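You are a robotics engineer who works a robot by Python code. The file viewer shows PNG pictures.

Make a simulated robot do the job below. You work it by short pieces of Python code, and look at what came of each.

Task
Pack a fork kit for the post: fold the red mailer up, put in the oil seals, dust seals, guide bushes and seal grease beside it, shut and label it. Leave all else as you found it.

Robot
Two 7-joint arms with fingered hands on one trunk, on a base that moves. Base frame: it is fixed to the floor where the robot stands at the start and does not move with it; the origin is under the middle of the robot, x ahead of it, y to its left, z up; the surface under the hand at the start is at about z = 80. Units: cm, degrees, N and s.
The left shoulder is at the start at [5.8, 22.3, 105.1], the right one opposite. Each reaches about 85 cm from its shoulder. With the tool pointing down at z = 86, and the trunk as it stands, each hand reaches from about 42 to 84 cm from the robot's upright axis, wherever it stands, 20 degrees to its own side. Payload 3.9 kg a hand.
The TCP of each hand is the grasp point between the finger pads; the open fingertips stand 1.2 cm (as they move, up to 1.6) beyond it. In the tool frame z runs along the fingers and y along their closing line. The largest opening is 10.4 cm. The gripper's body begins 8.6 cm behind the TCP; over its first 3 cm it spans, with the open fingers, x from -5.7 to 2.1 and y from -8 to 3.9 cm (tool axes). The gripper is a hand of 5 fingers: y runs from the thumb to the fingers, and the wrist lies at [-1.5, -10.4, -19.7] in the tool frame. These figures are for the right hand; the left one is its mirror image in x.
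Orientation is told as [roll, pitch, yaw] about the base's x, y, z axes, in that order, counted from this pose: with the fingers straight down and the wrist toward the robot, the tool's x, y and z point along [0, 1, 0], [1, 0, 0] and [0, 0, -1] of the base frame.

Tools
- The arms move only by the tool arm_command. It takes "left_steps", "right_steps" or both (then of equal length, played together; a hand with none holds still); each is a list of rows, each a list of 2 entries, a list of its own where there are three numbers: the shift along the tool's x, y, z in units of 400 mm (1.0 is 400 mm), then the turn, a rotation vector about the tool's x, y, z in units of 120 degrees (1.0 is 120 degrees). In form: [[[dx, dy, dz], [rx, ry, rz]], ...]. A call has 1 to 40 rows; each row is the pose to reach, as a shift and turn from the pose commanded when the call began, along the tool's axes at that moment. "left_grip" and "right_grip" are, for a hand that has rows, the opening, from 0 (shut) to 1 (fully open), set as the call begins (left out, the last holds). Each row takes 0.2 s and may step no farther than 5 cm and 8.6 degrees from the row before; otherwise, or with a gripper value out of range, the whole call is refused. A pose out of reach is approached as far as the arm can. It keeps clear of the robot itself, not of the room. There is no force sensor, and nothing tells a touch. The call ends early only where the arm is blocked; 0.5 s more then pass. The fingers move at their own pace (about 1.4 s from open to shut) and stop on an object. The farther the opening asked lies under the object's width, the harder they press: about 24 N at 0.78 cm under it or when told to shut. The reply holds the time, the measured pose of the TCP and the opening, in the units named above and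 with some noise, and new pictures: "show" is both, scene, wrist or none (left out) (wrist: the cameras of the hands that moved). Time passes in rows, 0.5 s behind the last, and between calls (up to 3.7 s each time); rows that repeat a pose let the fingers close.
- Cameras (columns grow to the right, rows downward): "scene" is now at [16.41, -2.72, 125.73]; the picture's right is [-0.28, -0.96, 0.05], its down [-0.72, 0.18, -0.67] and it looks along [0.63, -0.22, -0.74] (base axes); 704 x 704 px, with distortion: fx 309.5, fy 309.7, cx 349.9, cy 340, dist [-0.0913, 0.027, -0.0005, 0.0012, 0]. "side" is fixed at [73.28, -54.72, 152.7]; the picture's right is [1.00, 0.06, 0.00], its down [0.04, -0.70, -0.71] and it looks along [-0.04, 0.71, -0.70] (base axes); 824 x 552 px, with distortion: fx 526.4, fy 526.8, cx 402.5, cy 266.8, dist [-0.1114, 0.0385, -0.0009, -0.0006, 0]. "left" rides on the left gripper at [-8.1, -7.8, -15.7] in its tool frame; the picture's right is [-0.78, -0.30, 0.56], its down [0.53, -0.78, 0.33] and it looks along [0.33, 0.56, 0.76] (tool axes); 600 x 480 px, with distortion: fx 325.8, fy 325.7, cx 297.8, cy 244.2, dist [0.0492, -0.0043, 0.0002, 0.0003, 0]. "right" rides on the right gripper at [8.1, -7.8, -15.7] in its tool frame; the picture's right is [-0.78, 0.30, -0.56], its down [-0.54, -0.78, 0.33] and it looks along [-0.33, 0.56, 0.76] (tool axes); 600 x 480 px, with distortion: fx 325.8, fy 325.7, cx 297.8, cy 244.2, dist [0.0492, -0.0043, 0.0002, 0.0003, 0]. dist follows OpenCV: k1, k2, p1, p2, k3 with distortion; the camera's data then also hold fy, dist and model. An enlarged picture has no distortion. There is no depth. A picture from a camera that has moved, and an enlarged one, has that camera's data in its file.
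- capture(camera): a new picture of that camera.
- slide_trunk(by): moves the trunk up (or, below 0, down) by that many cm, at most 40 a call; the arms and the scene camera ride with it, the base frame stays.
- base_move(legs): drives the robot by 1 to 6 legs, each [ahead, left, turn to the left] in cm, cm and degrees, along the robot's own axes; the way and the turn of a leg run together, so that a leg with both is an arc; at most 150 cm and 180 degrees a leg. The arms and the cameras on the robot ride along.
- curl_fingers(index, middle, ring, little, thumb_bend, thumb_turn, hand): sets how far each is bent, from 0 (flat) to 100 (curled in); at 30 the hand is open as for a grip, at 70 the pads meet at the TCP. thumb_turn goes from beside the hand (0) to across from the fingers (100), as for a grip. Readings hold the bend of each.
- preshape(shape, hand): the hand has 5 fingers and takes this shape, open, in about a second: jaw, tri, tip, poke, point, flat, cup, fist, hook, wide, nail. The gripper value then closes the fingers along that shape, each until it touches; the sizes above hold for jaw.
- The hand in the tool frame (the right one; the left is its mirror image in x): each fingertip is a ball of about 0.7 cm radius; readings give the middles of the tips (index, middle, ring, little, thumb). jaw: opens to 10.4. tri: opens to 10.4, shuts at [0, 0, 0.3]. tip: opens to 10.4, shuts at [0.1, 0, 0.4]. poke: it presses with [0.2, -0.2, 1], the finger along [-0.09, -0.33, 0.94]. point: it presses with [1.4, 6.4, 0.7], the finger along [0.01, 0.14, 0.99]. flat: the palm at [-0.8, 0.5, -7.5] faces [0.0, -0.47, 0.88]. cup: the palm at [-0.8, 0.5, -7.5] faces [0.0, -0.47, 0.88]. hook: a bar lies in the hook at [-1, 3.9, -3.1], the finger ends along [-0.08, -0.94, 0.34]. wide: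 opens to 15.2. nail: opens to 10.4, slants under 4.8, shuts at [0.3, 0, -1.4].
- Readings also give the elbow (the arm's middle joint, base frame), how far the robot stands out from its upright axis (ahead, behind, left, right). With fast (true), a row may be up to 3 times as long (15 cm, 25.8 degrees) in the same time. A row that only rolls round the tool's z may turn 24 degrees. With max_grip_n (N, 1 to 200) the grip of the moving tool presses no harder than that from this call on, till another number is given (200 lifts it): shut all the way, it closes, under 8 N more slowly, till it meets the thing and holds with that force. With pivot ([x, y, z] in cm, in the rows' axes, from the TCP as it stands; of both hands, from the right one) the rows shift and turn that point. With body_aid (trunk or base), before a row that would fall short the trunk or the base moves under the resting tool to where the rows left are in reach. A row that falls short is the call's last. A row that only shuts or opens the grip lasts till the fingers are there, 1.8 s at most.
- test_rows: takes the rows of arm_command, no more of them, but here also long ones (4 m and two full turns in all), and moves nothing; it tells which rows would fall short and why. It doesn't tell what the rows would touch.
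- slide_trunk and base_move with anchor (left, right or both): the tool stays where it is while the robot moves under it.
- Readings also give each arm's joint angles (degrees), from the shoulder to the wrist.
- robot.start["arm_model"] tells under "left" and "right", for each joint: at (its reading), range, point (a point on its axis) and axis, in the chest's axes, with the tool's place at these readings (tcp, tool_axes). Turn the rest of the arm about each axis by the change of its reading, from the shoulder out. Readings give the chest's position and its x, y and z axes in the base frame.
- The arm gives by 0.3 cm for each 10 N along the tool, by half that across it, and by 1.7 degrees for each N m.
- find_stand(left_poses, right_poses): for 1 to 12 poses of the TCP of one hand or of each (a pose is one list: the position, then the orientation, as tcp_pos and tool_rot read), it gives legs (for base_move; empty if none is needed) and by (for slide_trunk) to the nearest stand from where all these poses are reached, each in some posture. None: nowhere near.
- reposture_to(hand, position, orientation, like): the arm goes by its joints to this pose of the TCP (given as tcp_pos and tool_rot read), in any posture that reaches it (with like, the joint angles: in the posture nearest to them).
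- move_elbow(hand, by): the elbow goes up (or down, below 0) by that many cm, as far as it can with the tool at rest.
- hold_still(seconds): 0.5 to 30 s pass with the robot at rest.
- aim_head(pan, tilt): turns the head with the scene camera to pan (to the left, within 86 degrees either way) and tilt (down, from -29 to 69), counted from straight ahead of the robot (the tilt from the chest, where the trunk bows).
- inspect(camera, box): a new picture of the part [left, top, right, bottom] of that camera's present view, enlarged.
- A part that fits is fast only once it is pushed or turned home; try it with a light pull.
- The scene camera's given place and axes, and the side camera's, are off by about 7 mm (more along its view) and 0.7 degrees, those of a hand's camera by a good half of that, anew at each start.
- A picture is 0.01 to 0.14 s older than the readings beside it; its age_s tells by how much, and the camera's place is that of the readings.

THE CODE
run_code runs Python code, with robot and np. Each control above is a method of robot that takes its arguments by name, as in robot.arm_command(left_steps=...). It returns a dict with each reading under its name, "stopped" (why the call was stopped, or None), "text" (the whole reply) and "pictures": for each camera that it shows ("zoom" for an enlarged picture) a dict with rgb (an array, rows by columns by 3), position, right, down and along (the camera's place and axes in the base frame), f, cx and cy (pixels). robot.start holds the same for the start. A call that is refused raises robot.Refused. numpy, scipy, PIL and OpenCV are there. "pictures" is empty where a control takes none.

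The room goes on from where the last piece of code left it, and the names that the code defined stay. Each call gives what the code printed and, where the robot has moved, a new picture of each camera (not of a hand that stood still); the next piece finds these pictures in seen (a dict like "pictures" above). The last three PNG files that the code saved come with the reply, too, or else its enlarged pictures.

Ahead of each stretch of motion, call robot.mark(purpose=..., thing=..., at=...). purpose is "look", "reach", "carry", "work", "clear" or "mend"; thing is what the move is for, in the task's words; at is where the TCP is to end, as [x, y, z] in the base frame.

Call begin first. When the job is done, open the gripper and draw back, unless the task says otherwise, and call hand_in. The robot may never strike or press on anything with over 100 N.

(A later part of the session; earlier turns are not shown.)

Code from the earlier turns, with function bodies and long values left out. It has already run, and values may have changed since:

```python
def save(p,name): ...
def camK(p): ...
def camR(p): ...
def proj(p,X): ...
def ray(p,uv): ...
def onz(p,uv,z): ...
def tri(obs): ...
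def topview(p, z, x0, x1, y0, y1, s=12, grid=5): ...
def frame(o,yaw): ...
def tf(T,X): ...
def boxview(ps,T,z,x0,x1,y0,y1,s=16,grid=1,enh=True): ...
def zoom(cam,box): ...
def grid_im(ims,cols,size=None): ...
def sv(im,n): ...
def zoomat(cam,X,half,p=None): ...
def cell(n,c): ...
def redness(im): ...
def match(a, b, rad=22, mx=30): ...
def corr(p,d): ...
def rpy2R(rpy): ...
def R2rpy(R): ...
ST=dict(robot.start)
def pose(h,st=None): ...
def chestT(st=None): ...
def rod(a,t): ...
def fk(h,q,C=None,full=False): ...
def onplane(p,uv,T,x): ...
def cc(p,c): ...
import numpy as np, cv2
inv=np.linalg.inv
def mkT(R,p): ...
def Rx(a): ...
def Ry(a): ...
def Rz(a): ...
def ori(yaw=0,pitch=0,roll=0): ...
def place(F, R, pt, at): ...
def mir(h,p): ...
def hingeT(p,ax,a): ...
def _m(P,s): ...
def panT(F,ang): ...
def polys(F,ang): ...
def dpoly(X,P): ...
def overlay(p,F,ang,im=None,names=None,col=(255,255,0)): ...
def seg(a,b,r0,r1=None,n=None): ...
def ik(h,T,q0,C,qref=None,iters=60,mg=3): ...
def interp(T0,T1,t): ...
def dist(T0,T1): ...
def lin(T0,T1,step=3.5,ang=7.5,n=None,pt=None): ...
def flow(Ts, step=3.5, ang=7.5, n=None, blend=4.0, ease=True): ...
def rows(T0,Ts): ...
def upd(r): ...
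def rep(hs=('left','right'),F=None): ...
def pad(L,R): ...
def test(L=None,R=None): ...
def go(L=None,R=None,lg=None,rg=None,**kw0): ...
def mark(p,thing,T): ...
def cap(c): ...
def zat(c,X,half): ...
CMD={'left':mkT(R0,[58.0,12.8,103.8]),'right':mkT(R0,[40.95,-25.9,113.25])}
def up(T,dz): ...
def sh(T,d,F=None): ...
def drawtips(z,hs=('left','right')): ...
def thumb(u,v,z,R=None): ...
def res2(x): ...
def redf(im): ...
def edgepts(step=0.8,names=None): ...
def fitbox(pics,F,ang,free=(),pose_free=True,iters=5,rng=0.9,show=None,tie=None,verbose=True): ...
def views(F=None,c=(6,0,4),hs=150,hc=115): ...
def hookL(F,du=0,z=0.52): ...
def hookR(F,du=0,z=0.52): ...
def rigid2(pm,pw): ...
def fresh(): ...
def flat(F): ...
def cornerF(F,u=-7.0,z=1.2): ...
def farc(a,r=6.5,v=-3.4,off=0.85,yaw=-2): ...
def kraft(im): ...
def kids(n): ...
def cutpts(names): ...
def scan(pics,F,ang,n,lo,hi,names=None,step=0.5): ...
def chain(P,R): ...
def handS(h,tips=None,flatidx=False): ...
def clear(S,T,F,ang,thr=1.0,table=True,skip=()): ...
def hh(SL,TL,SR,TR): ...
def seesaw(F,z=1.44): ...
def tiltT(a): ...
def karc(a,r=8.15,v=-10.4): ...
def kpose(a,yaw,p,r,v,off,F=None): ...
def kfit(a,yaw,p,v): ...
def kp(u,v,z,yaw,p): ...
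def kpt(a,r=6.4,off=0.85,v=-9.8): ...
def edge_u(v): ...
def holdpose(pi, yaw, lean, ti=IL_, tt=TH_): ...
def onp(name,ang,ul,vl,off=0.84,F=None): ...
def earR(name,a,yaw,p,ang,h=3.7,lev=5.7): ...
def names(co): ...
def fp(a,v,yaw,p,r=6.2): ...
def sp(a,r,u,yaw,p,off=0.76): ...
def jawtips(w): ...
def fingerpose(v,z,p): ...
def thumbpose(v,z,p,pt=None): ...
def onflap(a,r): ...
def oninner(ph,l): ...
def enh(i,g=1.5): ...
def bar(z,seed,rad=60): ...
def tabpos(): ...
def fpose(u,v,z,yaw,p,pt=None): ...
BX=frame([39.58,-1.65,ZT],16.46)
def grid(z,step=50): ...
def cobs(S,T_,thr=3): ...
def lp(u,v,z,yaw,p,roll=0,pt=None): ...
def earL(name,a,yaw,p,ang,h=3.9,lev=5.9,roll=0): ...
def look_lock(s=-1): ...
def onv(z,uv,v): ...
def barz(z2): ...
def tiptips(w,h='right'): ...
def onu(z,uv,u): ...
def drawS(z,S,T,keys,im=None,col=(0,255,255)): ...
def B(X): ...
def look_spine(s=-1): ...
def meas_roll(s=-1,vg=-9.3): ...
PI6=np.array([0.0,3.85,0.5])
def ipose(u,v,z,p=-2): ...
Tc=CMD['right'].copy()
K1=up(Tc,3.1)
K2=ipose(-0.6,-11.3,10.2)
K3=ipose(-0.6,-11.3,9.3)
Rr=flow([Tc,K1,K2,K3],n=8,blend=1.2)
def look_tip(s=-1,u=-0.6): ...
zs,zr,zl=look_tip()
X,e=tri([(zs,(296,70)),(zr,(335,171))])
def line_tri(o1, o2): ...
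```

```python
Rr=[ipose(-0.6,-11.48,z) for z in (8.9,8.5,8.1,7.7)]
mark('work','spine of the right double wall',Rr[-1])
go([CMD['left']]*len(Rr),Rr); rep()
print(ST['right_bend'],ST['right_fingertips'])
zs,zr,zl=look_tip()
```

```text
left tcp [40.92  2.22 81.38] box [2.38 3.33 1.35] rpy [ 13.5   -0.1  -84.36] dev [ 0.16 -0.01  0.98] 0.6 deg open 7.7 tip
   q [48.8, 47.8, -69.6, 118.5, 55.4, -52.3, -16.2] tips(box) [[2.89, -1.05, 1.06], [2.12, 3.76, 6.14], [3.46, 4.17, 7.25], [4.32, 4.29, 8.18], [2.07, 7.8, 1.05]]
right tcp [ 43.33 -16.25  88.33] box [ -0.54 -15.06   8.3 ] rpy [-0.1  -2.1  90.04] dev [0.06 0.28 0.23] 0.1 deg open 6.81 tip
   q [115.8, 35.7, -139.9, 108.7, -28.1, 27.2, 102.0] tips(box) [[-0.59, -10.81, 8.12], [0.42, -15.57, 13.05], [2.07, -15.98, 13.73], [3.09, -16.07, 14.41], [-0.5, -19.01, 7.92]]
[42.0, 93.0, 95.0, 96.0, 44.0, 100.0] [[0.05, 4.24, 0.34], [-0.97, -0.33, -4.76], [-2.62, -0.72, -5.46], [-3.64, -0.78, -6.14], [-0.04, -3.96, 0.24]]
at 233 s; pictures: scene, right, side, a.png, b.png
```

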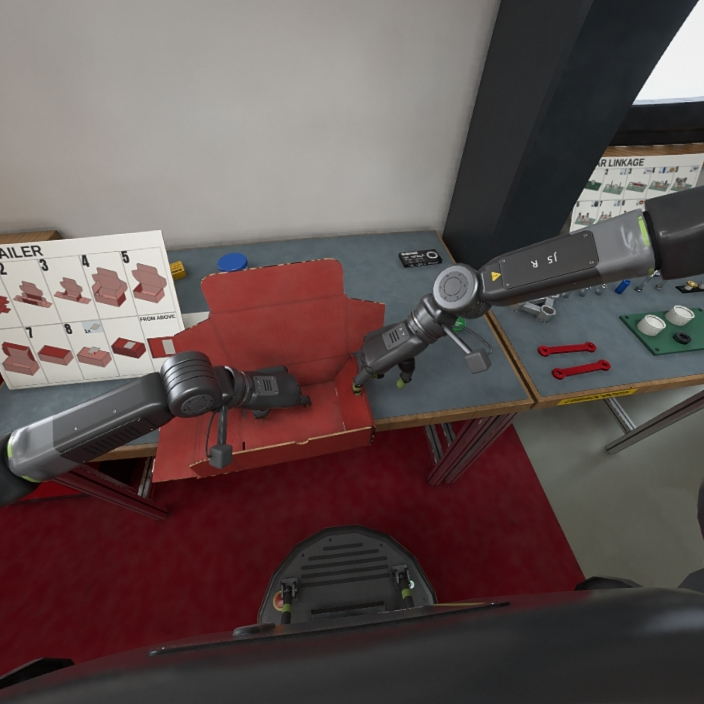

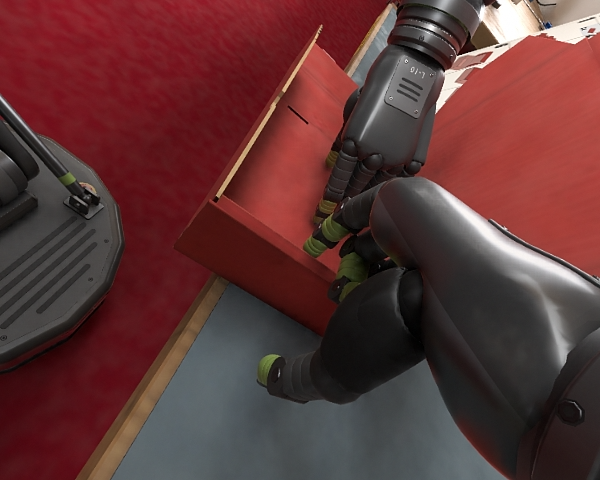

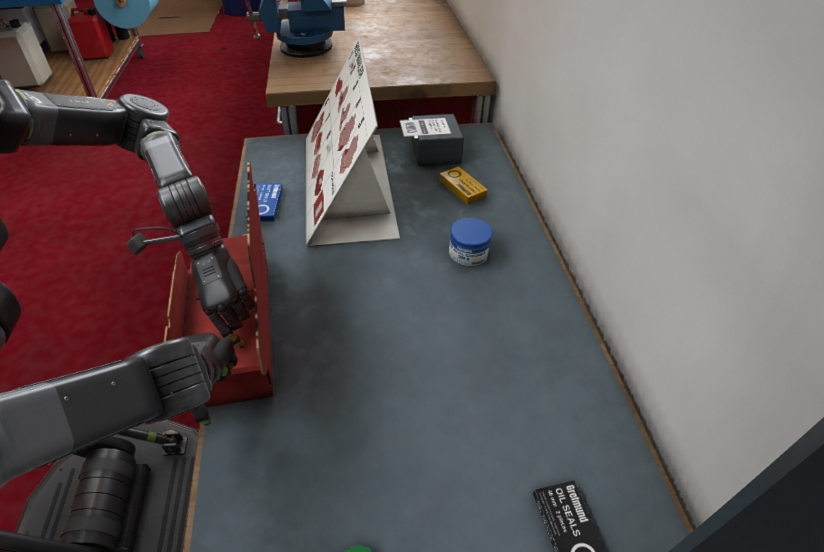

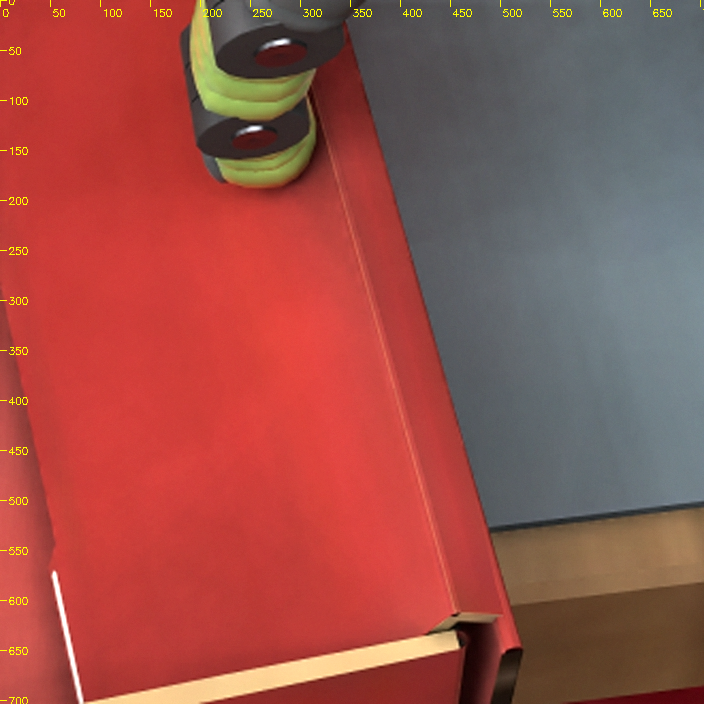

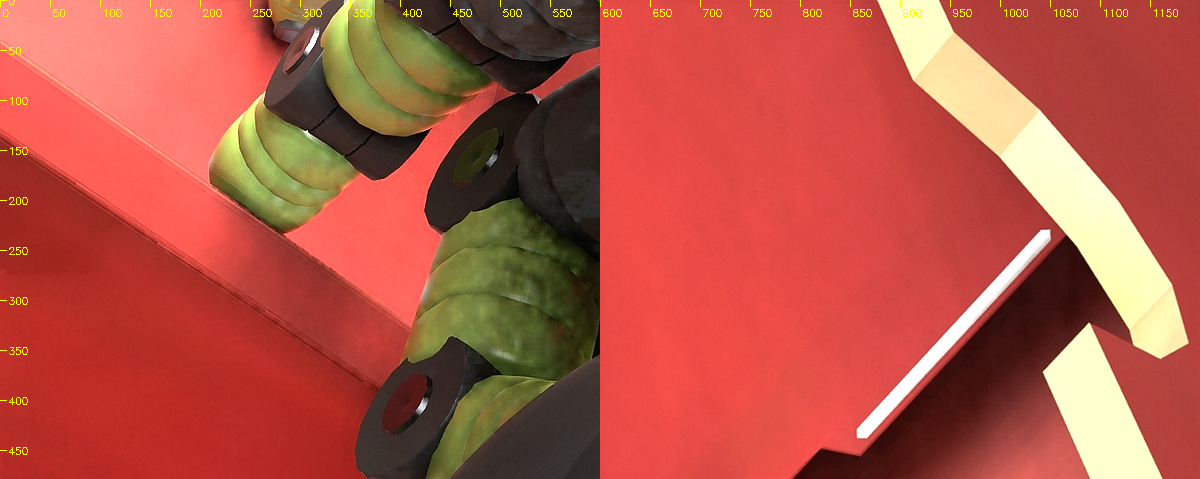

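```python
BX=BX@mkT(np.eye(3),np.array([0,0.25,0.])) if False else BX.copy()
BX[:3,3]=BX[:3,3]+BX[:3,1]*0.25
print(B(tf(CMD['right'],PI6[None])))
Rr=[ipose(-0.8,v,z) for v,z in [(-11.6,8.2),(-11.75,8.5),(-12.2,8.6),(-12.7,8.65),(-13.15,8.68),(-13.5,8.68)]]
mark('mend','right inner flap of the mailer',Rr[-1])
go([CMD['left']]*len(Rr),Rr); rep()
def look_roll(s=-1):
    zs=zat('scene',tf(BX,np.array([[-5.5,s*9.5,7.5]]))[0],24); sv(grid(dict(rgb=enh(zs['rgb'],1.7))),'a')
    zl=zat('left' if s<0 else 'right',tf(BX,np.array([[-1,s*8,7]]))[0],130); sv(grid(dict(rgb=enh(zl['rgb'],1.7))),'b')
    return zs,zl
zs,zl=look_roll()
```

```text
[[ -0.6  -11.73   7.7 ]]
left tcp [40.91  2.17 81.36] box [2.36 3.04 1.33] rpy [ 13.5   -0.2  -84.36] dev [ 0.14 -0.05  0.96] 0.6 deg open 7.59 tip
   q [47.9, 47.5, -70.0, 117.2, 55.2, -51.0, -17.1] tips(box) [[2.86, -1.35, 1.04], [2.1, 3.47, 6.12], [3.43, 3.89, 7.23], [4.29, 4.01, 8.16], [2.05, 7.51, 1.02]]
right tcp [ 43.61 -18.12  89.13] box [ -0.8  -17.19   9.1 ] rpy [-0.1  -2.1  89.94] dev [-0.    0.18  0.05] 0.2 deg open 5.97 tip
   q [110.8, 42.5, -132.7, 108.2, -40.5, 33.0, 109.9] tips(box) [[-0.84, -13.86, 8.77], [0.16, -17.69, 13.85], [1.81, -18.11, 14.53], [2.83, -18.2, 15.21], [-0.77, -21.14, 8.72]]
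at 235 s; pictures: scene, right, side, a.png, b.png
```

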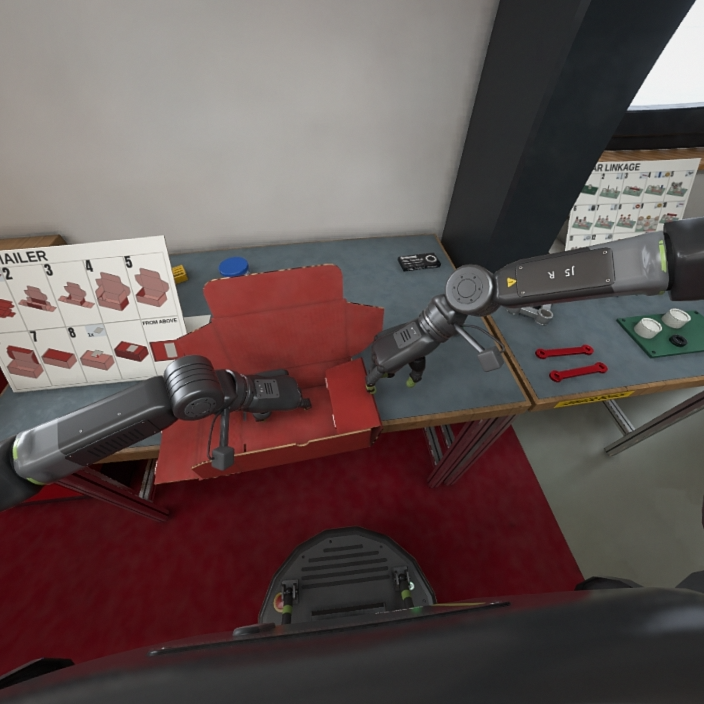

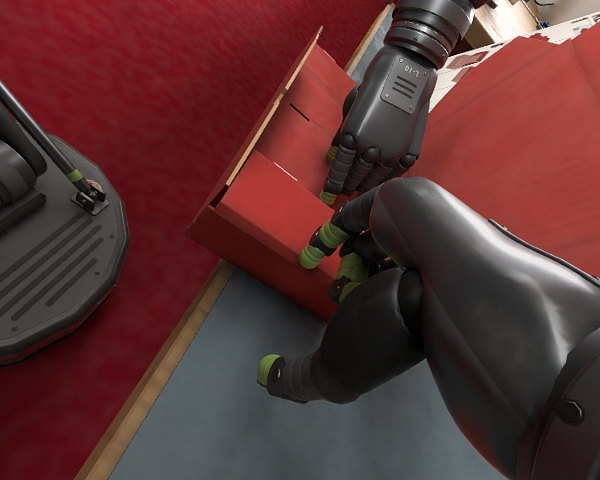

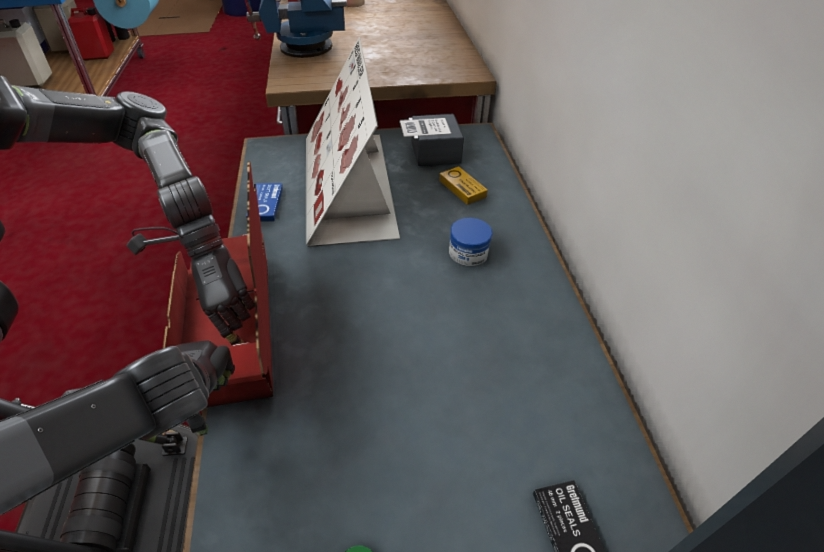

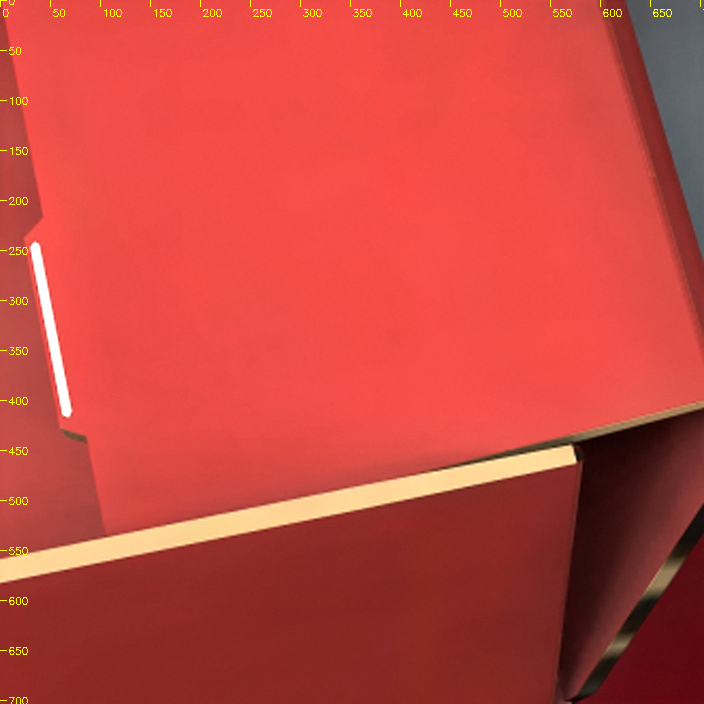

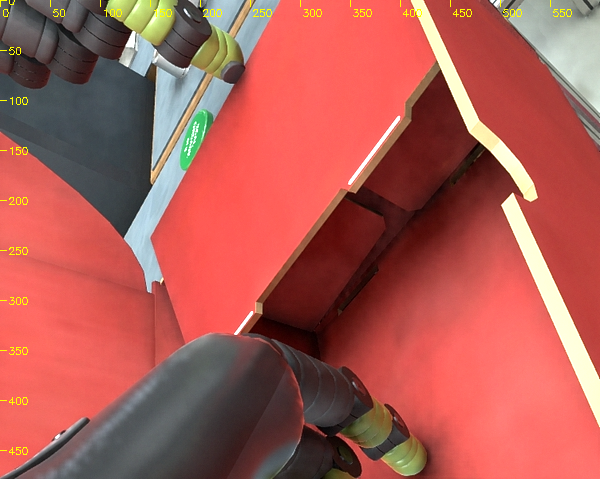

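```python
for a,b in [((35,246),(350,182)),((66,413),(398,118)),((42,215),(350,193))]:
    X,e=tri([(zs,a),(zl,b)]); print(B(X),np.round(e,2))
zr=zat('right',tf(BX,np.array([[-5,-10.5,7.5]]))[0],90); sv(grid(dict(rgb=enh(zr['rgb'],1.8))),'a')
zs2=zat('scene',tf(BX,np.array([[-6.5,-13,6]]))[0],6); sv(grid(dict(rgb=enh(zs2['rgb'],1.7))),'b')
zt=zat('left',tf(BX,np.array([[-2.7,-6.1,6.5]]))[0],20); sv(enh(zt['rgb'],1.8),'c')
print(ST['right_bend'],ST['right_fingertips'])
```

```text
[[-2.9  -5.84  6.73]] [0.01 0.01]
[[-5.16 -5.81  6.73]] [0.02 0.02]
[[-2.45 -6.03  6.45]] [0.08 0.08]
[49.0, 93.0, 95.0, 96.0, 44.0, 100.0] [[0.04, 3.31, 0.45], [-0.97, -0.33, -4.76], [-2.62, -0.72, -5.46], [-3.64, -0.78, -6.14], [-0.04, -3.96, 0.24]]
at 235 s; pictures: a.png, b.png, c.png
```

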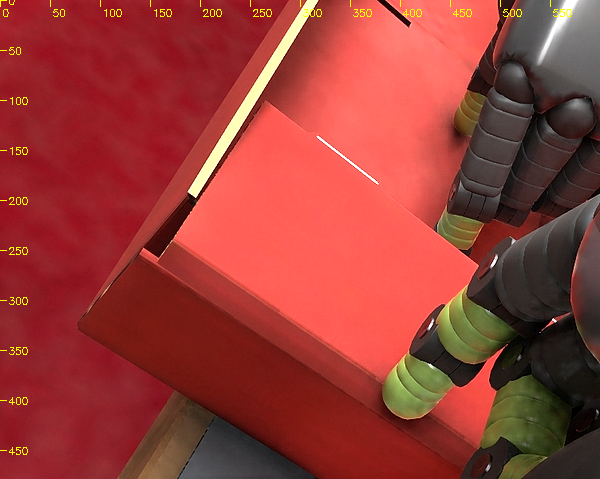

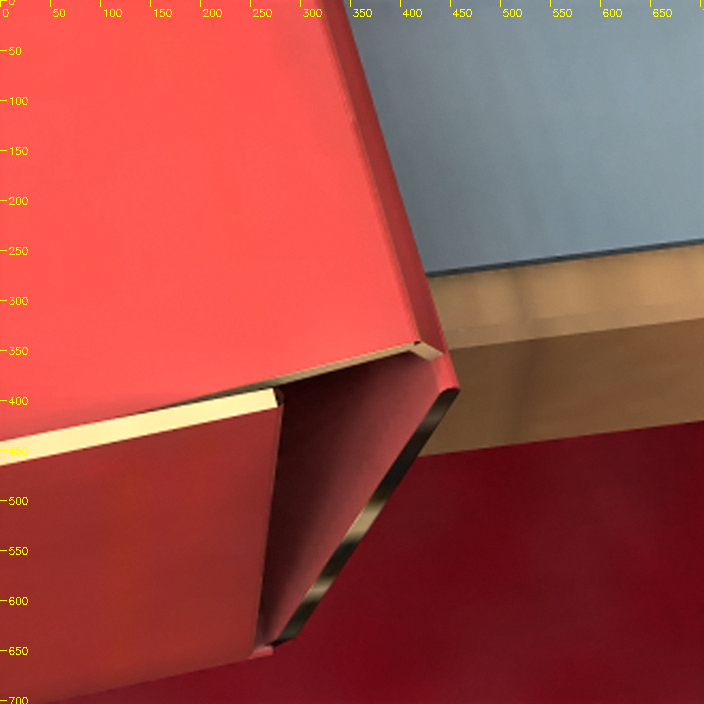

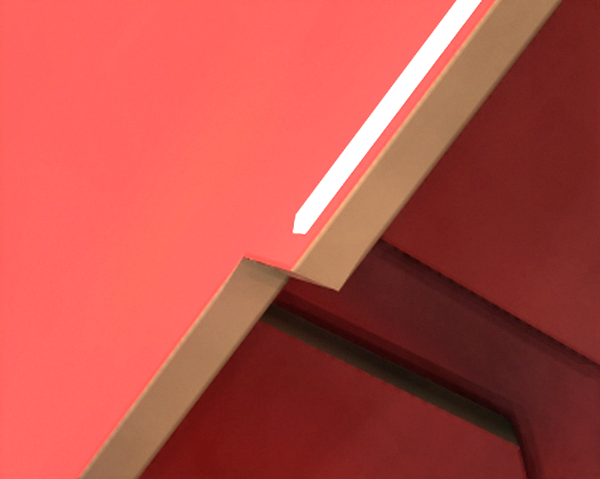

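```python
PT0=np.array([0.0,-6.0,0.2])
def tpose(v,z,p,u=-1.3,pt=None): return place(BX,ori(90,p),PT0 if pt is None else pt,[u,v,z])
Tc=CMD['right'].copy()
K1=sh(Tc,[0,0.1,1.3]); K2=tpose(-16.0,9.9,-1)
Rr=flow([Tc,K1,K2],n=6,blend=1.0)
SLn=handS('left'); S10=handS('right',tips=tiptips(10.4))
print([hh(SLn,pose('left'),S10,T_) for T_ in Rr+[tpose(-15.2,5.6,-1),tpose(-14.8,5.6,-1)]])
for T_ in Rr: print(B(tf(T_,np.array([[0,5.9,.35],PT0]))).tolist())
mark('mend','right inner flap of the mailer',K2)
go([CMD['left']]*len(Rr),Rr,rg=1.0); rep(); print(ST['right_bend'],ST['right_fingertips'])
def look_roll(s=-1,h=60):
    zs=zat('scene',tf(BX,np.array([[-4.5,s*10.5,8]]))[0],34); sv(grid(dict(rgb=enh(zs['rgb'],1.7))),'a')
    zl=zat('left' if s<0 else 'right',tf(BX,np.array([[-1,s*8,7]]))[0],130); sv(grid(dict(rgb=enh(zl['rgb'],1.7))),'b')
    return zs,zl
zs,zl=look_roll()
```

```text
[8.9, 7.5, 5.9, 4.3, 2.7, 2.0, 1.2, 0.9]
[[-0.8, -11.32, 9.87], [-0.8, -23.22, 9.61]]
[[-0.91, -9.77, 10.15], [-0.91, -21.66, 9.93]]
[[-1.02, -8.12, 10.09], [-1.02, -20.02, 9.92]]
[[-1.14, -6.48, 10.04], [-1.14, -18.38, 9.91]]
[[-1.25, -4.84, 9.98], [-1.25, -16.74, 9.9]]
[[-1.3, -4.1, 9.96], [-1.3, -16.0, 9.9]]
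left tcp [40.96  2.23 81.36] box [2.42 3.08 1.33] rpy [ 13.5   -0.2  -84.36] dev [ 0.2  -0.01  0.96] 0.6 deg open 7.37 tip
   q [47.7, 47.4, -70.2, 117.0, 55.0, -50.8, -17.1] tips(box) [[2.93, -1.3, 1.04], [2.16, 3.51, 6.12], [3.5, 3.93, 7.23], [4.36, 4.05, 8.16], [2.12, 7.55, 1.02]]
right tcp [ 41.2 -11.3  90.4] box [-1.18 -9.96 10.37] rpy [ 0.3  -0.8  90.04] dev [0.12 0.04 0.17] 0.4 deg open 9.83 tip
   q [112.1, 30.7, -131.5, 110.0, -44.3, 25.9, 123.9] tips(box) [[-1.26, -4.04, 10.26], [-0.19, -10.36, 15.12], [1.47, -10.76, 15.81], [2.49, -10.83, 16.48], [-1.18, -16.02, 10.19]]
[30.0, 93.0, 95.0, 96.0, 34.0, 97.0] [[0.07, 5.92, 0.19], [-0.97, -0.33, -4.76], [-2.62, -0.72, -5.46], [-3.64, -0.78, -6.14], [0.0, -6.06, 0.1]]
at 236 s; pictures: scene, right, side, a.png, b.png
```

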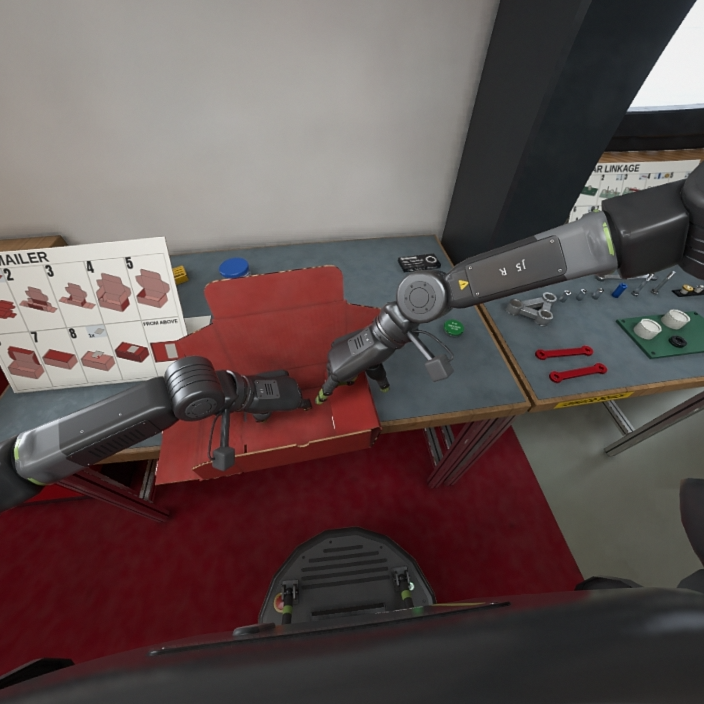

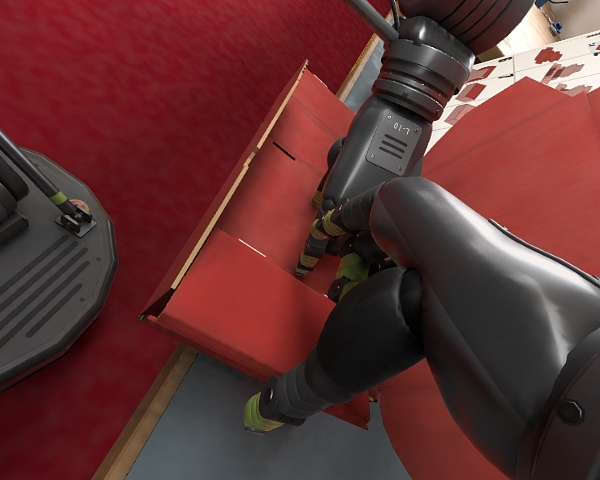

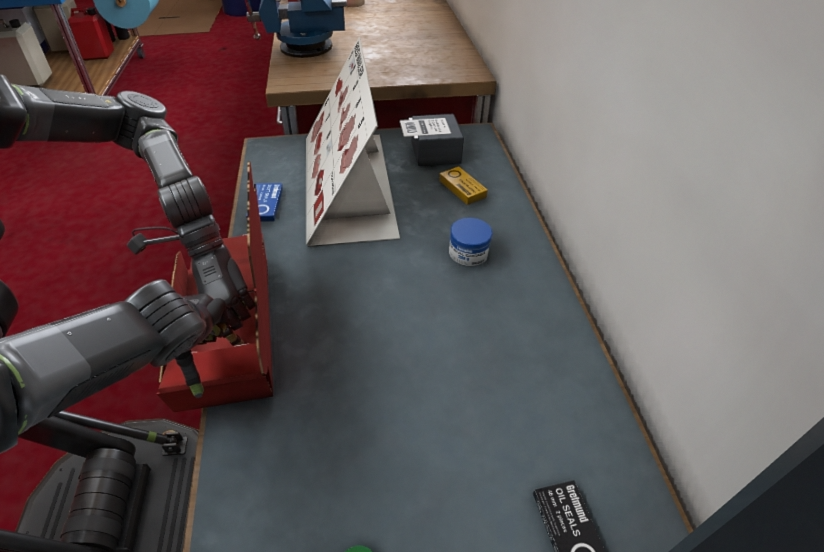

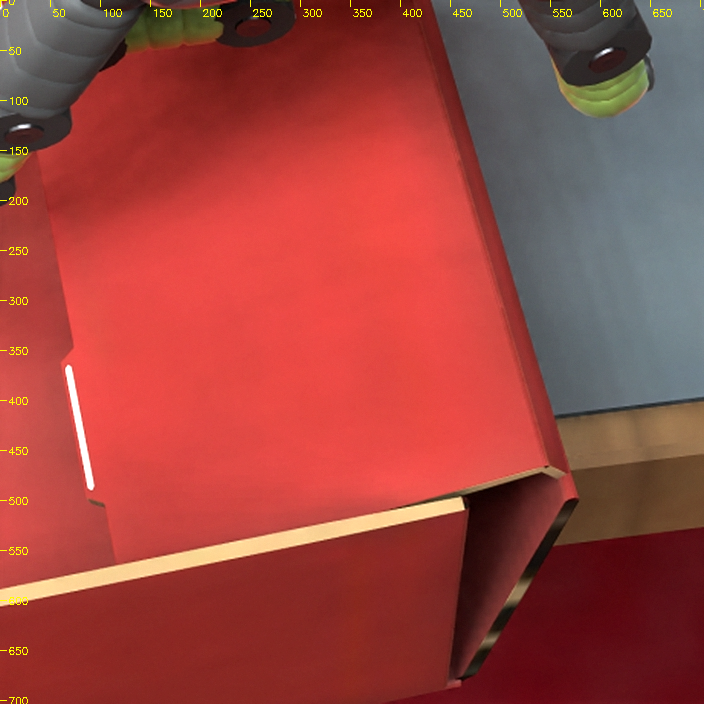

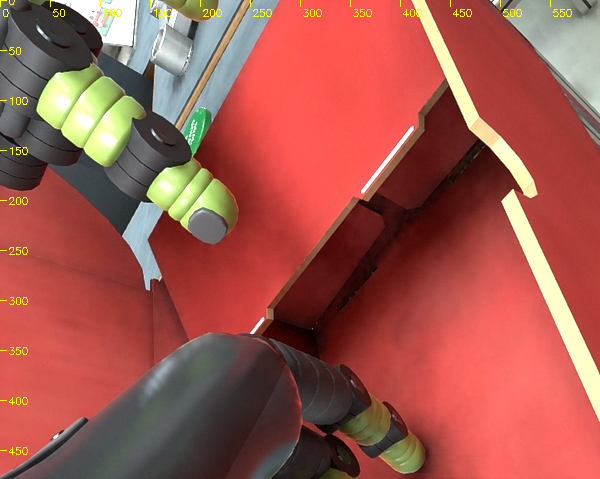

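```python
X,e=tri([(zs,(68,368)),(zl,(364,192))]); print('mark',B(X),np.round(e,2))
for nm,uv in [('P',(566,473)),('I top',(547,466))]: print(nm,onu(zs,uv,-7.39).round(2))
print('wall top',onu(zs,(572,499),-7.72).round(2),'bot',onu(zs,(463,679),-7.72).round(2))
S_=handS('right',tips=np.vstack([[0,2.0,0.4],tiptips(10.4)[1:]]))
print(np.c_[S_['f0'][:,1:]].round(2).tolist()); print(S_['thumb'][:,1:].round(2).tolist())
Te=tpose(-14.7,5.3,-1)
print(hh(handS('left'),pose('left'),handS('right'),Te))
t=test([CMD['left']]*5,[Te,tpose(-12.9,7.5,-3),tpose(-12.7,8.6,-15),tpose(-12.6,8.6,-30),tpose(-12.5,8.6,-50)])
```

```text
mark [[-2.87 -5.67  6.24]] [0.01 0.01]
P [ -7.39 -13.42   8.01]
I top [ -7.39 -13.05   8.46]
wall top [ -7.72 -13.45   7.69] bot [ -7.72 -11.95   0.51]
[[3.3, -8.0, 1.1], [3.2, -7.38, 1.08], [3.11, -6.76, 1.07], [3.01, -6.14, 1.05], [2.92, -5.52, 1.03], [2.82, -4.89, 1.01], [2.72, -4.27, 1.0], [2.63, -3.65, 0.98], [2.63, -3.65, 0.98], [2.54, -3.08, 0.96], [2.45, -2.52, 0.93], [2.36, -1.95, 0.9], [2.28, -1.38, 0.88], [2.28, -1.38, 0.88], [2.21, -0.93, 0.84], [2.14, -0.49, 0.8], [2.07, -0.04, 0.76], [2.0, 0.4, 0.72]]
[[-3.0, -9.3, 1.5], [-3.22, -8.58, 1.46], [-3.45, -7.86, 1.42], [-3.67, -7.14, 1.38], [-3.89, -6.42, 1.33], [-4.12, -5.7, 1.29], [-4.34, -4.98, 1.25], [-4.34, -4.98, 1.25], [-4.5, -4.45, 1.21], [-4.67, -3.92, 1.17], [-4.83, -3.4, 1.14], [-5.0, -2.87, 1.1], [-5.16, -2.34, 1.06], [-5.32, -1.81, 1.02], [-5.49, -1.28, 0.98], [-5.65, -0.76, 0.95], [-5.82, -0.23, 0.91], [-5.98, 0.3, 0.87]]
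1.0
every row is in reach
left fingertips at the last pose, as now bent (base frame): [[42.5, -1.8, 80.1], [40.4, 2.6, 85.2], [41.5, 3.4, 86.4], [42.4, 3.8, 87.3], [39.2, 6.5, 80.2]]
right fingertips at the last pose, as now bent (base frame): [[39.6, -6.3, 97.7], [42.7, -13.5, 96.1], [44.5, -13.9, 96.4], [45.7, -14.1, 96.7], [41.8, -13.7, 88.7]]
at 236 s; pictures: scene, side
```

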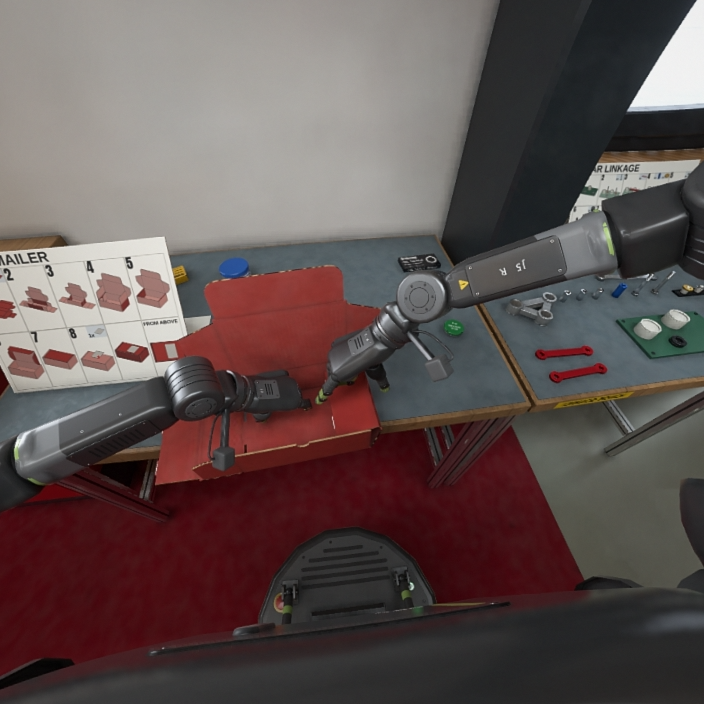

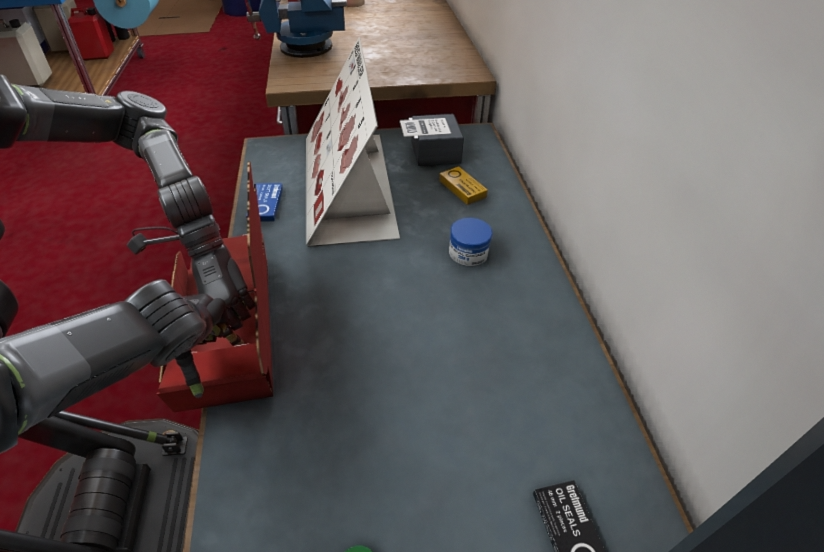

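```python
Te=tpose(-14.9,5.0,-1)
Rr=flow([CMD['right'],tpose(-15.2,7.6,-1),Te],n=4,blend=1.0)
mark('mend','right inner flap of the mailer',Te)
go([CMD['left']]*len(Rr),Rr); rep()
r=robot.curl_fingers(index=62,middle=98,hand='right'); upd(r); print(r['stopped']); rep(); print(ST['right_bend'],ST['right_fingertips'])
zs,zl=look_roll()
```

```text
left tcp [40.96  2.2  81.38] box [2.41 3.05 1.35] rpy [ 13.5   -0.3  -84.36] dev [ 0.19 -0.04  0.98] 0.6 deg open 7.63 tip
   q [47.7, 47.4, -70.2, 117.0, 55.0, -50.8, -17.1] tips(box) [[2.92, -1.33, 1.07], [2.15, 3.49, 6.14], [3.49, 3.91, 7.25], [4.35, 4.03, 8.18], [2.11, 7.52, 1.03]]
right tcp [ 40.82 -10.04  85.44] box [-1.19 -8.65  5.41] rpy [ 0.3  -0.8  90.04] dev [0.11 0.26 0.11] 0.4 deg open 10.41 tip
   q [105.8, 26.9, -133.1, 106.6, -45.9, 20.9, 122.5] tips(box) [[-1.26, -2.73, 5.3], [-0.19, -9.04, 10.16], [1.46, -9.44, 10.85], [2.48, -9.51, 11.52], [-1.18, -14.73, 5.18]]
None
left tcp [40.94  2.2  81.35] box [2.4  3.06 1.32] rpy [ 13.5   -0.2  -84.36] dev [ 0.17 -0.03  0.95] 0.6 deg open 7.27 tip
   q [47.8, 47.4, -70.2, 117.0, 55.1, -50.8, -17.2] tips(box) [[2.9, -1.33, 1.03], [2.14, 3.49, 6.11], [3.47, 3.91, 7.22], [4.33, 4.03, 8.15], [2.09, 7.53, 1.01]]
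right tcp [ 40.81 -10.04  85.4 ] box [-1.2  -8.64  5.37] rpy [ 0.3  -0.9  90.04] dev [0.1  0.26 0.07] 0.3 deg open 7.54 fingers
   q [105.7, 26.9, -133.1, 106.6, -45.9, 20.8, 122.4] tips(box) [[-1.98, -5.52, 4.66], [-0.34, -9.6, 10.83], [1.45, -9.45, 10.8], [2.48, -9.52, 11.48], [-1.16, -14.55, 5.05]]
[48.0, 98.0, 95.0, 96.0, 33.0, 97.0] [[0.78, 3.11, 0.76], [-0.83, -0.87, -5.48], [-2.62, -0.72, -5.46], [-3.64, -0.78, -6.14], [-0.03, -5.91, 0.23]]
at 239 s; pictures: scene, right, side, a.png, b.png
```

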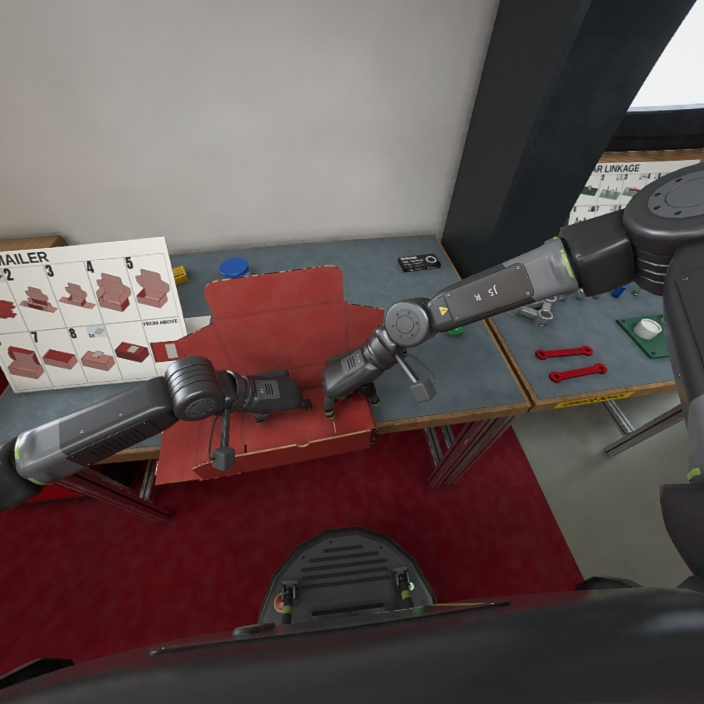

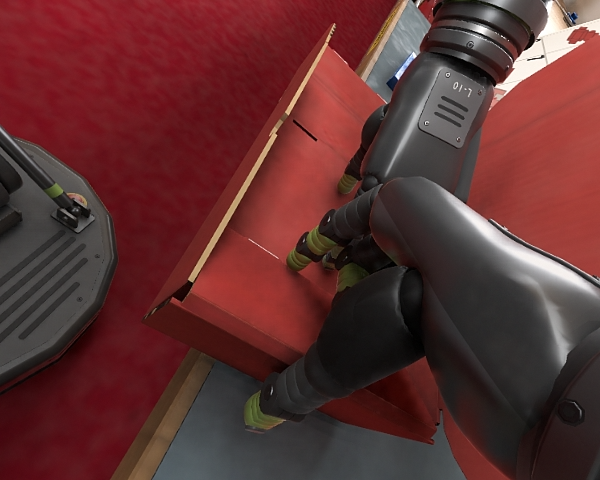

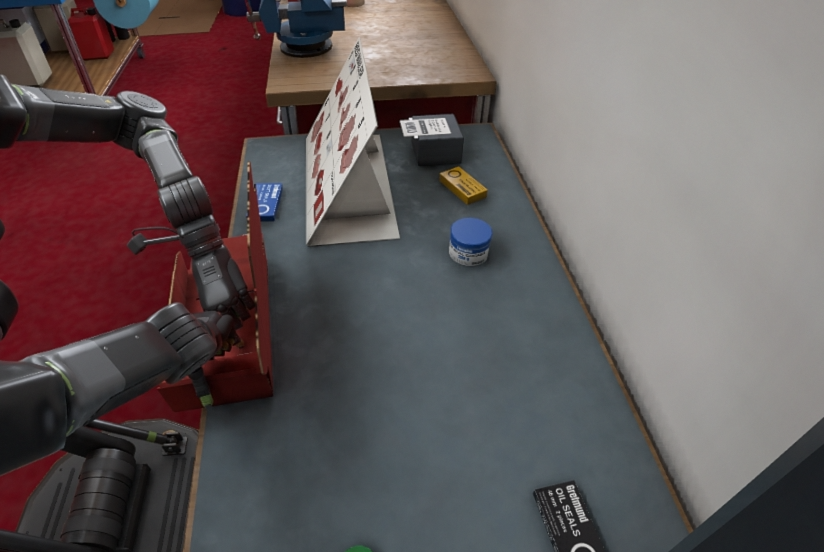

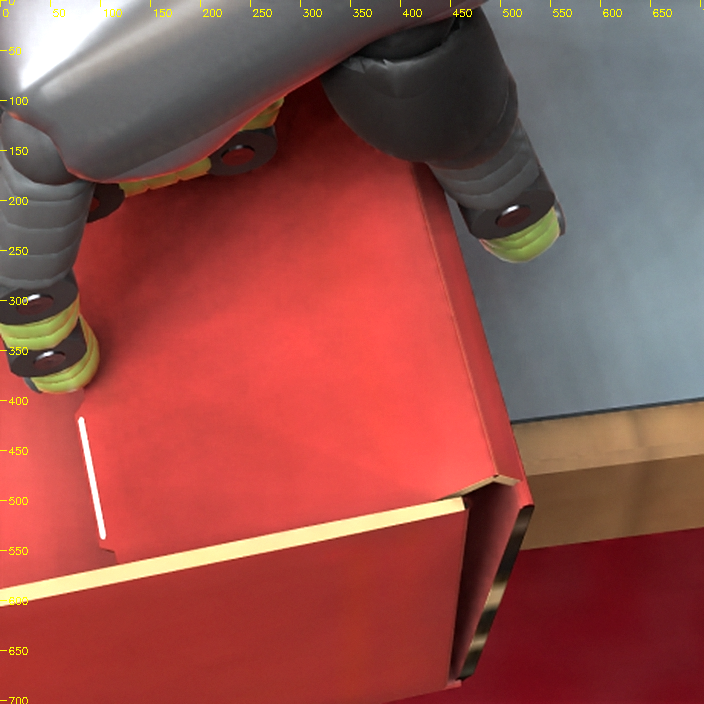

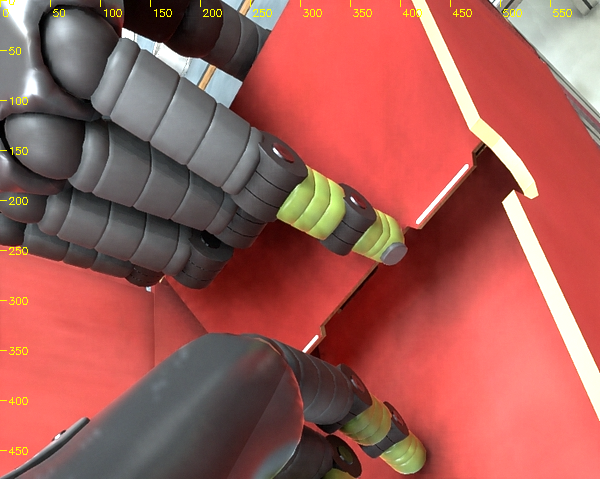

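```python
X,e=tri([(zs,(82,420)),(zl,(419,222))]); print('mark',B(X),np.round(e,2))
for nm,uv in [('P',(519,480)),('I top',(497,475))]: print(nm,onu(zs,uv,-7.39).round(2))
print('wall top',onu(zs,(527,505),-7.72).round(2))
for nm,a,b in [('DIP',(49,357),(356,205)),('PIP',(37,301),(283,152))]:
    X,e=tri([(zs,a),(zl,b)]); print(nm,B(X),np.round(e,2),tf(inv(pose('right')),X[None]).round(2))
za=zat('left',tf(BX,np.array([[-2,-5.8,4.6]]))[0],35); zc=zat('right',tf(BX,np.array([[-2,-5.8,4.6]]))[0],35)
sv(np.concatenate([enh(za['rgb'],1.8),enh(zc['rgb'],1.8)],1),'a')
zc2=zat('right',tf(BX,np.array([[-1.5,-13.2,8]]))[0],70); sv(grid(dict(rgb=enh(zc2['rgb'],2.5))),'b')
X,e=tri([(zs,(512,214)),(cap('right'),(272,393))]); print('thumb hub',B(X),np.round(e,2),tf(inv(pose('right')),X[None]).round(2))
```

```text
mark [[-2.88 -5.82  4.1 ]] [0.01 0.01]
P [ -7.39 -12.58   8.13]
I top [ -7.39 -12.17   8.52]
wall top [ -7.72 -12.65   7.84]
DIP [[-2.61 -5.35  6.39]] [0.03 0.03] [[ 1.42  3.31 -0.96]]
PIP [[-2.89 -5.24  8.95]] [0.03 0.03] [[ 1.71  3.46 -3.52]]
thumb hub [[ -2.05 -14.05   6.8 ]] [0.15 0.15] [[ 0.86 -5.39 -1.51]]
at 239 s; pictures: a.png, b.png
```

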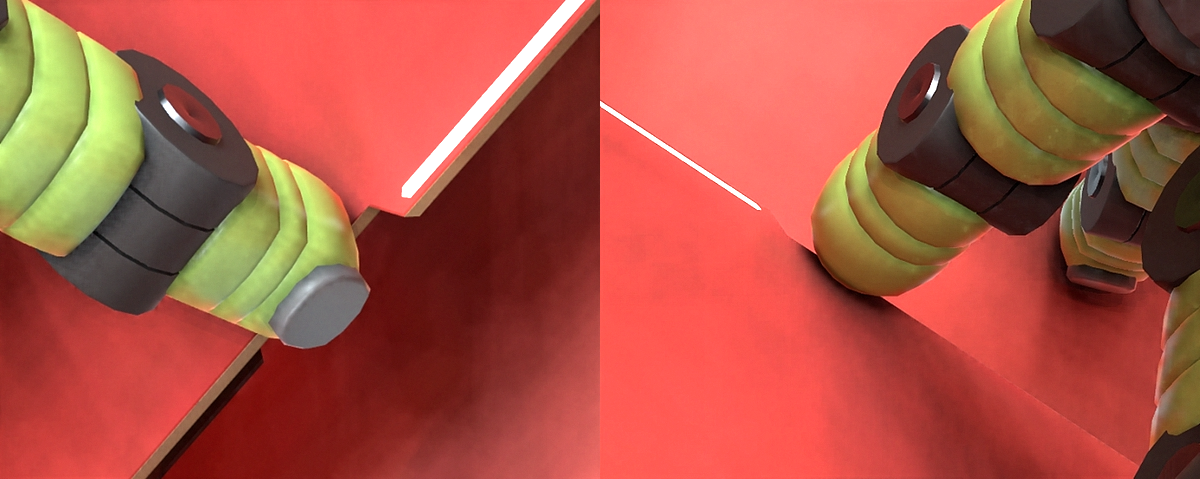

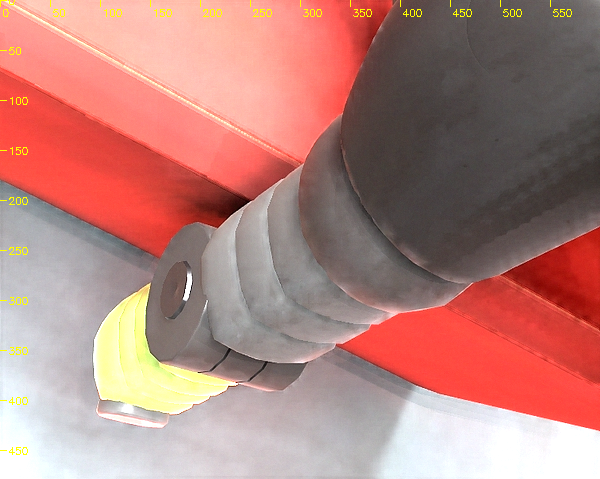

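```python
PI10=np.array([0.05,5.9,0.25])
def opose(u,v,z,p=-1): return place(BX,ori(90,p),PI10,[u,v,z])
Tc=CMD['right'].copy()
A=flow([Tc,sh(Tc,[0,-0.8,2.8]),opose(-0.8,-9.5,9.9),opose(-0.8,-11.6,9.5)],n=7,blend=2.0)
Bp=[opose(-0.8,v,z) for v,z in [(-11.85,8.75),(-12.5,8.65),(-13.2,8.6),(-13.8,8.5),(-14.3,8.4)]]
C=flow([Bp[-1],opose(-0.8,-14.0,9.7),opose(-0.3,-6.5,9.6),opose(-0.1,-5.2,8.9)],n=6,blend=1.2)
Rr=A+Bp+C
S10=handS('right',tips=tiptips(10.4))
print([hh(handS('left'),pose('left'),S10,T_) for T_ in Rr])
for T_ in A+C: print(B(tf(T_,np.array([PI10,PT0]))).tolist())
t=test([CMD['left']]*len(Rr),Rr)
t=test([CMD['left']]*4,[opose(0,-6,7,4),opose(0,-12,7.2,6),opose(0,-20,7.2,6),opose(0,-26,1.5,6)])
```

```text
[1.1, 1.7, 3.2, 4.9, 6.7, 8.4, 9.1, 9.2, 9.8, 10.5, 11.1, 11.5, 11.3, 9.4, 7.5, 5.5, 3.6, 2.7]
[[-1.35, -3.3, 6.19], [-1.3, -15.19, 6.03]]
[[-1.31, -4.11, 7.74], [-1.26, -16.01, 7.58]]
[[-1.17, -5.66, 8.59], [-1.12, -17.56, 8.43]]
[[-1.01, -7.34, 9.16], [-0.96, -19.24, 9.01]]
[[-0.86, -9.04, 9.65], [-0.81, -20.94, 9.5]]
[[-0.8, -10.81, 9.65], [-0.75, -22.71, 9.49]]
[[-0.8, -11.6, 9.5], [-0.75, -23.5, 9.34]]
[[-0.79, -13.87, 9.48], [-0.74, -25.77, 9.32]]
[[-0.66, -11.91, 9.67], [-0.61, -23.81, 9.51]]
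[[-0.53, -9.92, 9.65], [-0.48, -21.82, 9.49]]
[[-0.4, -7.93, 9.62], [-0.35, -19.83, 9.46]]
[[-0.22, -5.98, 9.32], [-0.17, -17.88, 9.16]]
[[-0.1, -5.2, 8.9], [-0.05, -17.1, 8.74]]
every row is in reach
left fingertips at the last pose, as now bent (base frame): [[42.5, -1.8, 80.1], [40.4, 2.6, 85.2], [41.5, 3.4, 86.4], [42.4, 3.8, 87.3], [39.2, 6.5, 80.2]]
right fingertips at the last pose, as now bent (base frame): [[41.1, -9.4, 88.4], [43.7, -12.7, 94.6], [45.2, -12.0, 94.6], [46.3, -11.8, 95.3], [44.3, -17.6, 88.8]]
every row is in reach
left fingertips at the last pose, as now bent (base frame): [[42.5, -1.8, 80.1], [40.4, 2.6, 85.2], [41.5, 3.4, 86.4], [42.4, 3.8, 87.3], [39.2, 6.5, 80.2]]
right fingertips at the last pose, as now bent (base frame): [[47.1, -29.3, 81.4], [49.5, -31.9, 88.0], [51.0, -31.2, 88.0], [52.1, -30.9, 88.7], [50.3, -37.5, 82.9]]
at 239 s; pictures: scene, side
```

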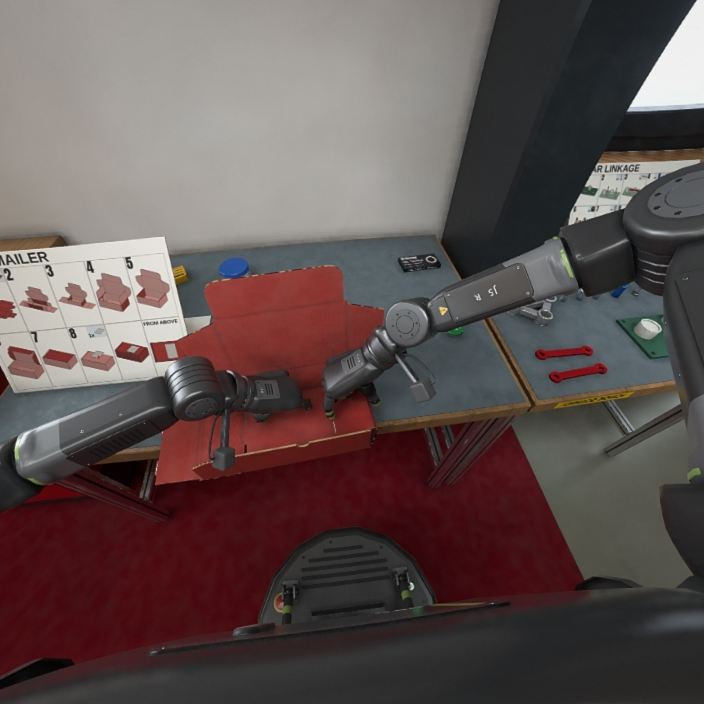

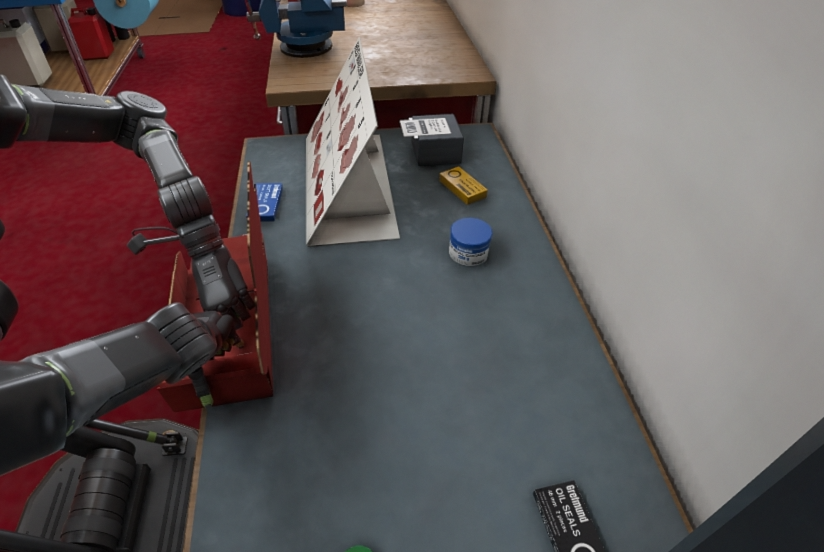

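```python
mark('mend','right inner flap of the mailer',Rr[-1])
go([CMD['left']]*len(Rr),Rr,rg=1.0); rep(); print(ST['right_bend'],ST['right_fingertips'])
zs,zl=look_roll()
```

```text
left tcp [40.96  2.24 81.36] box [2.43 3.09 1.33] rpy [ 13.5   -0.2  -84.26] dev [0.2  0.   0.96] 0.6 deg open 7.34 tip
   q [48.0, 47.5, -70.0, 117.3, 55.1, -51.1, -16.9] tips(box) [[2.99, -1.46, 0.95], [2.17, 3.52, 6.12], [3.5, 3.94, 7.23], [4.36, 4.06, 8.16], [2.11, 7.56, 1.02]]
right tcp [ 42.6  -11.85  88.99] box [  0.01 -10.89   8.96] rpy [ 0.   -0.9  90.04] dev [ 0.06  0.22 -0.09] 0.1 deg open 10.21 tip
   q [108.2, 32.8, -128.6, 106.9, -47.2, 28.8, 123.1] tips(box) [[-0.01, -5.13, 8.78], [0.92, -11.4, 13.62], [2.63, -11.69, 14.41], [3.65, -11.76, 15.09], [-0.01, -16.84, 8.68]]
[31.0, 93.0, 95.0, 96.0, 30.0, 97.0] [[0.01, 5.75, 0.27], [-0.91, -0.44, -4.67], [-2.62, -0.72, -5.46], [-3.64, -0.78, -6.14], [0.02, -5.96, 0.19]]
at 243 s; pictures: scene, right, side, a.png, b.png
```

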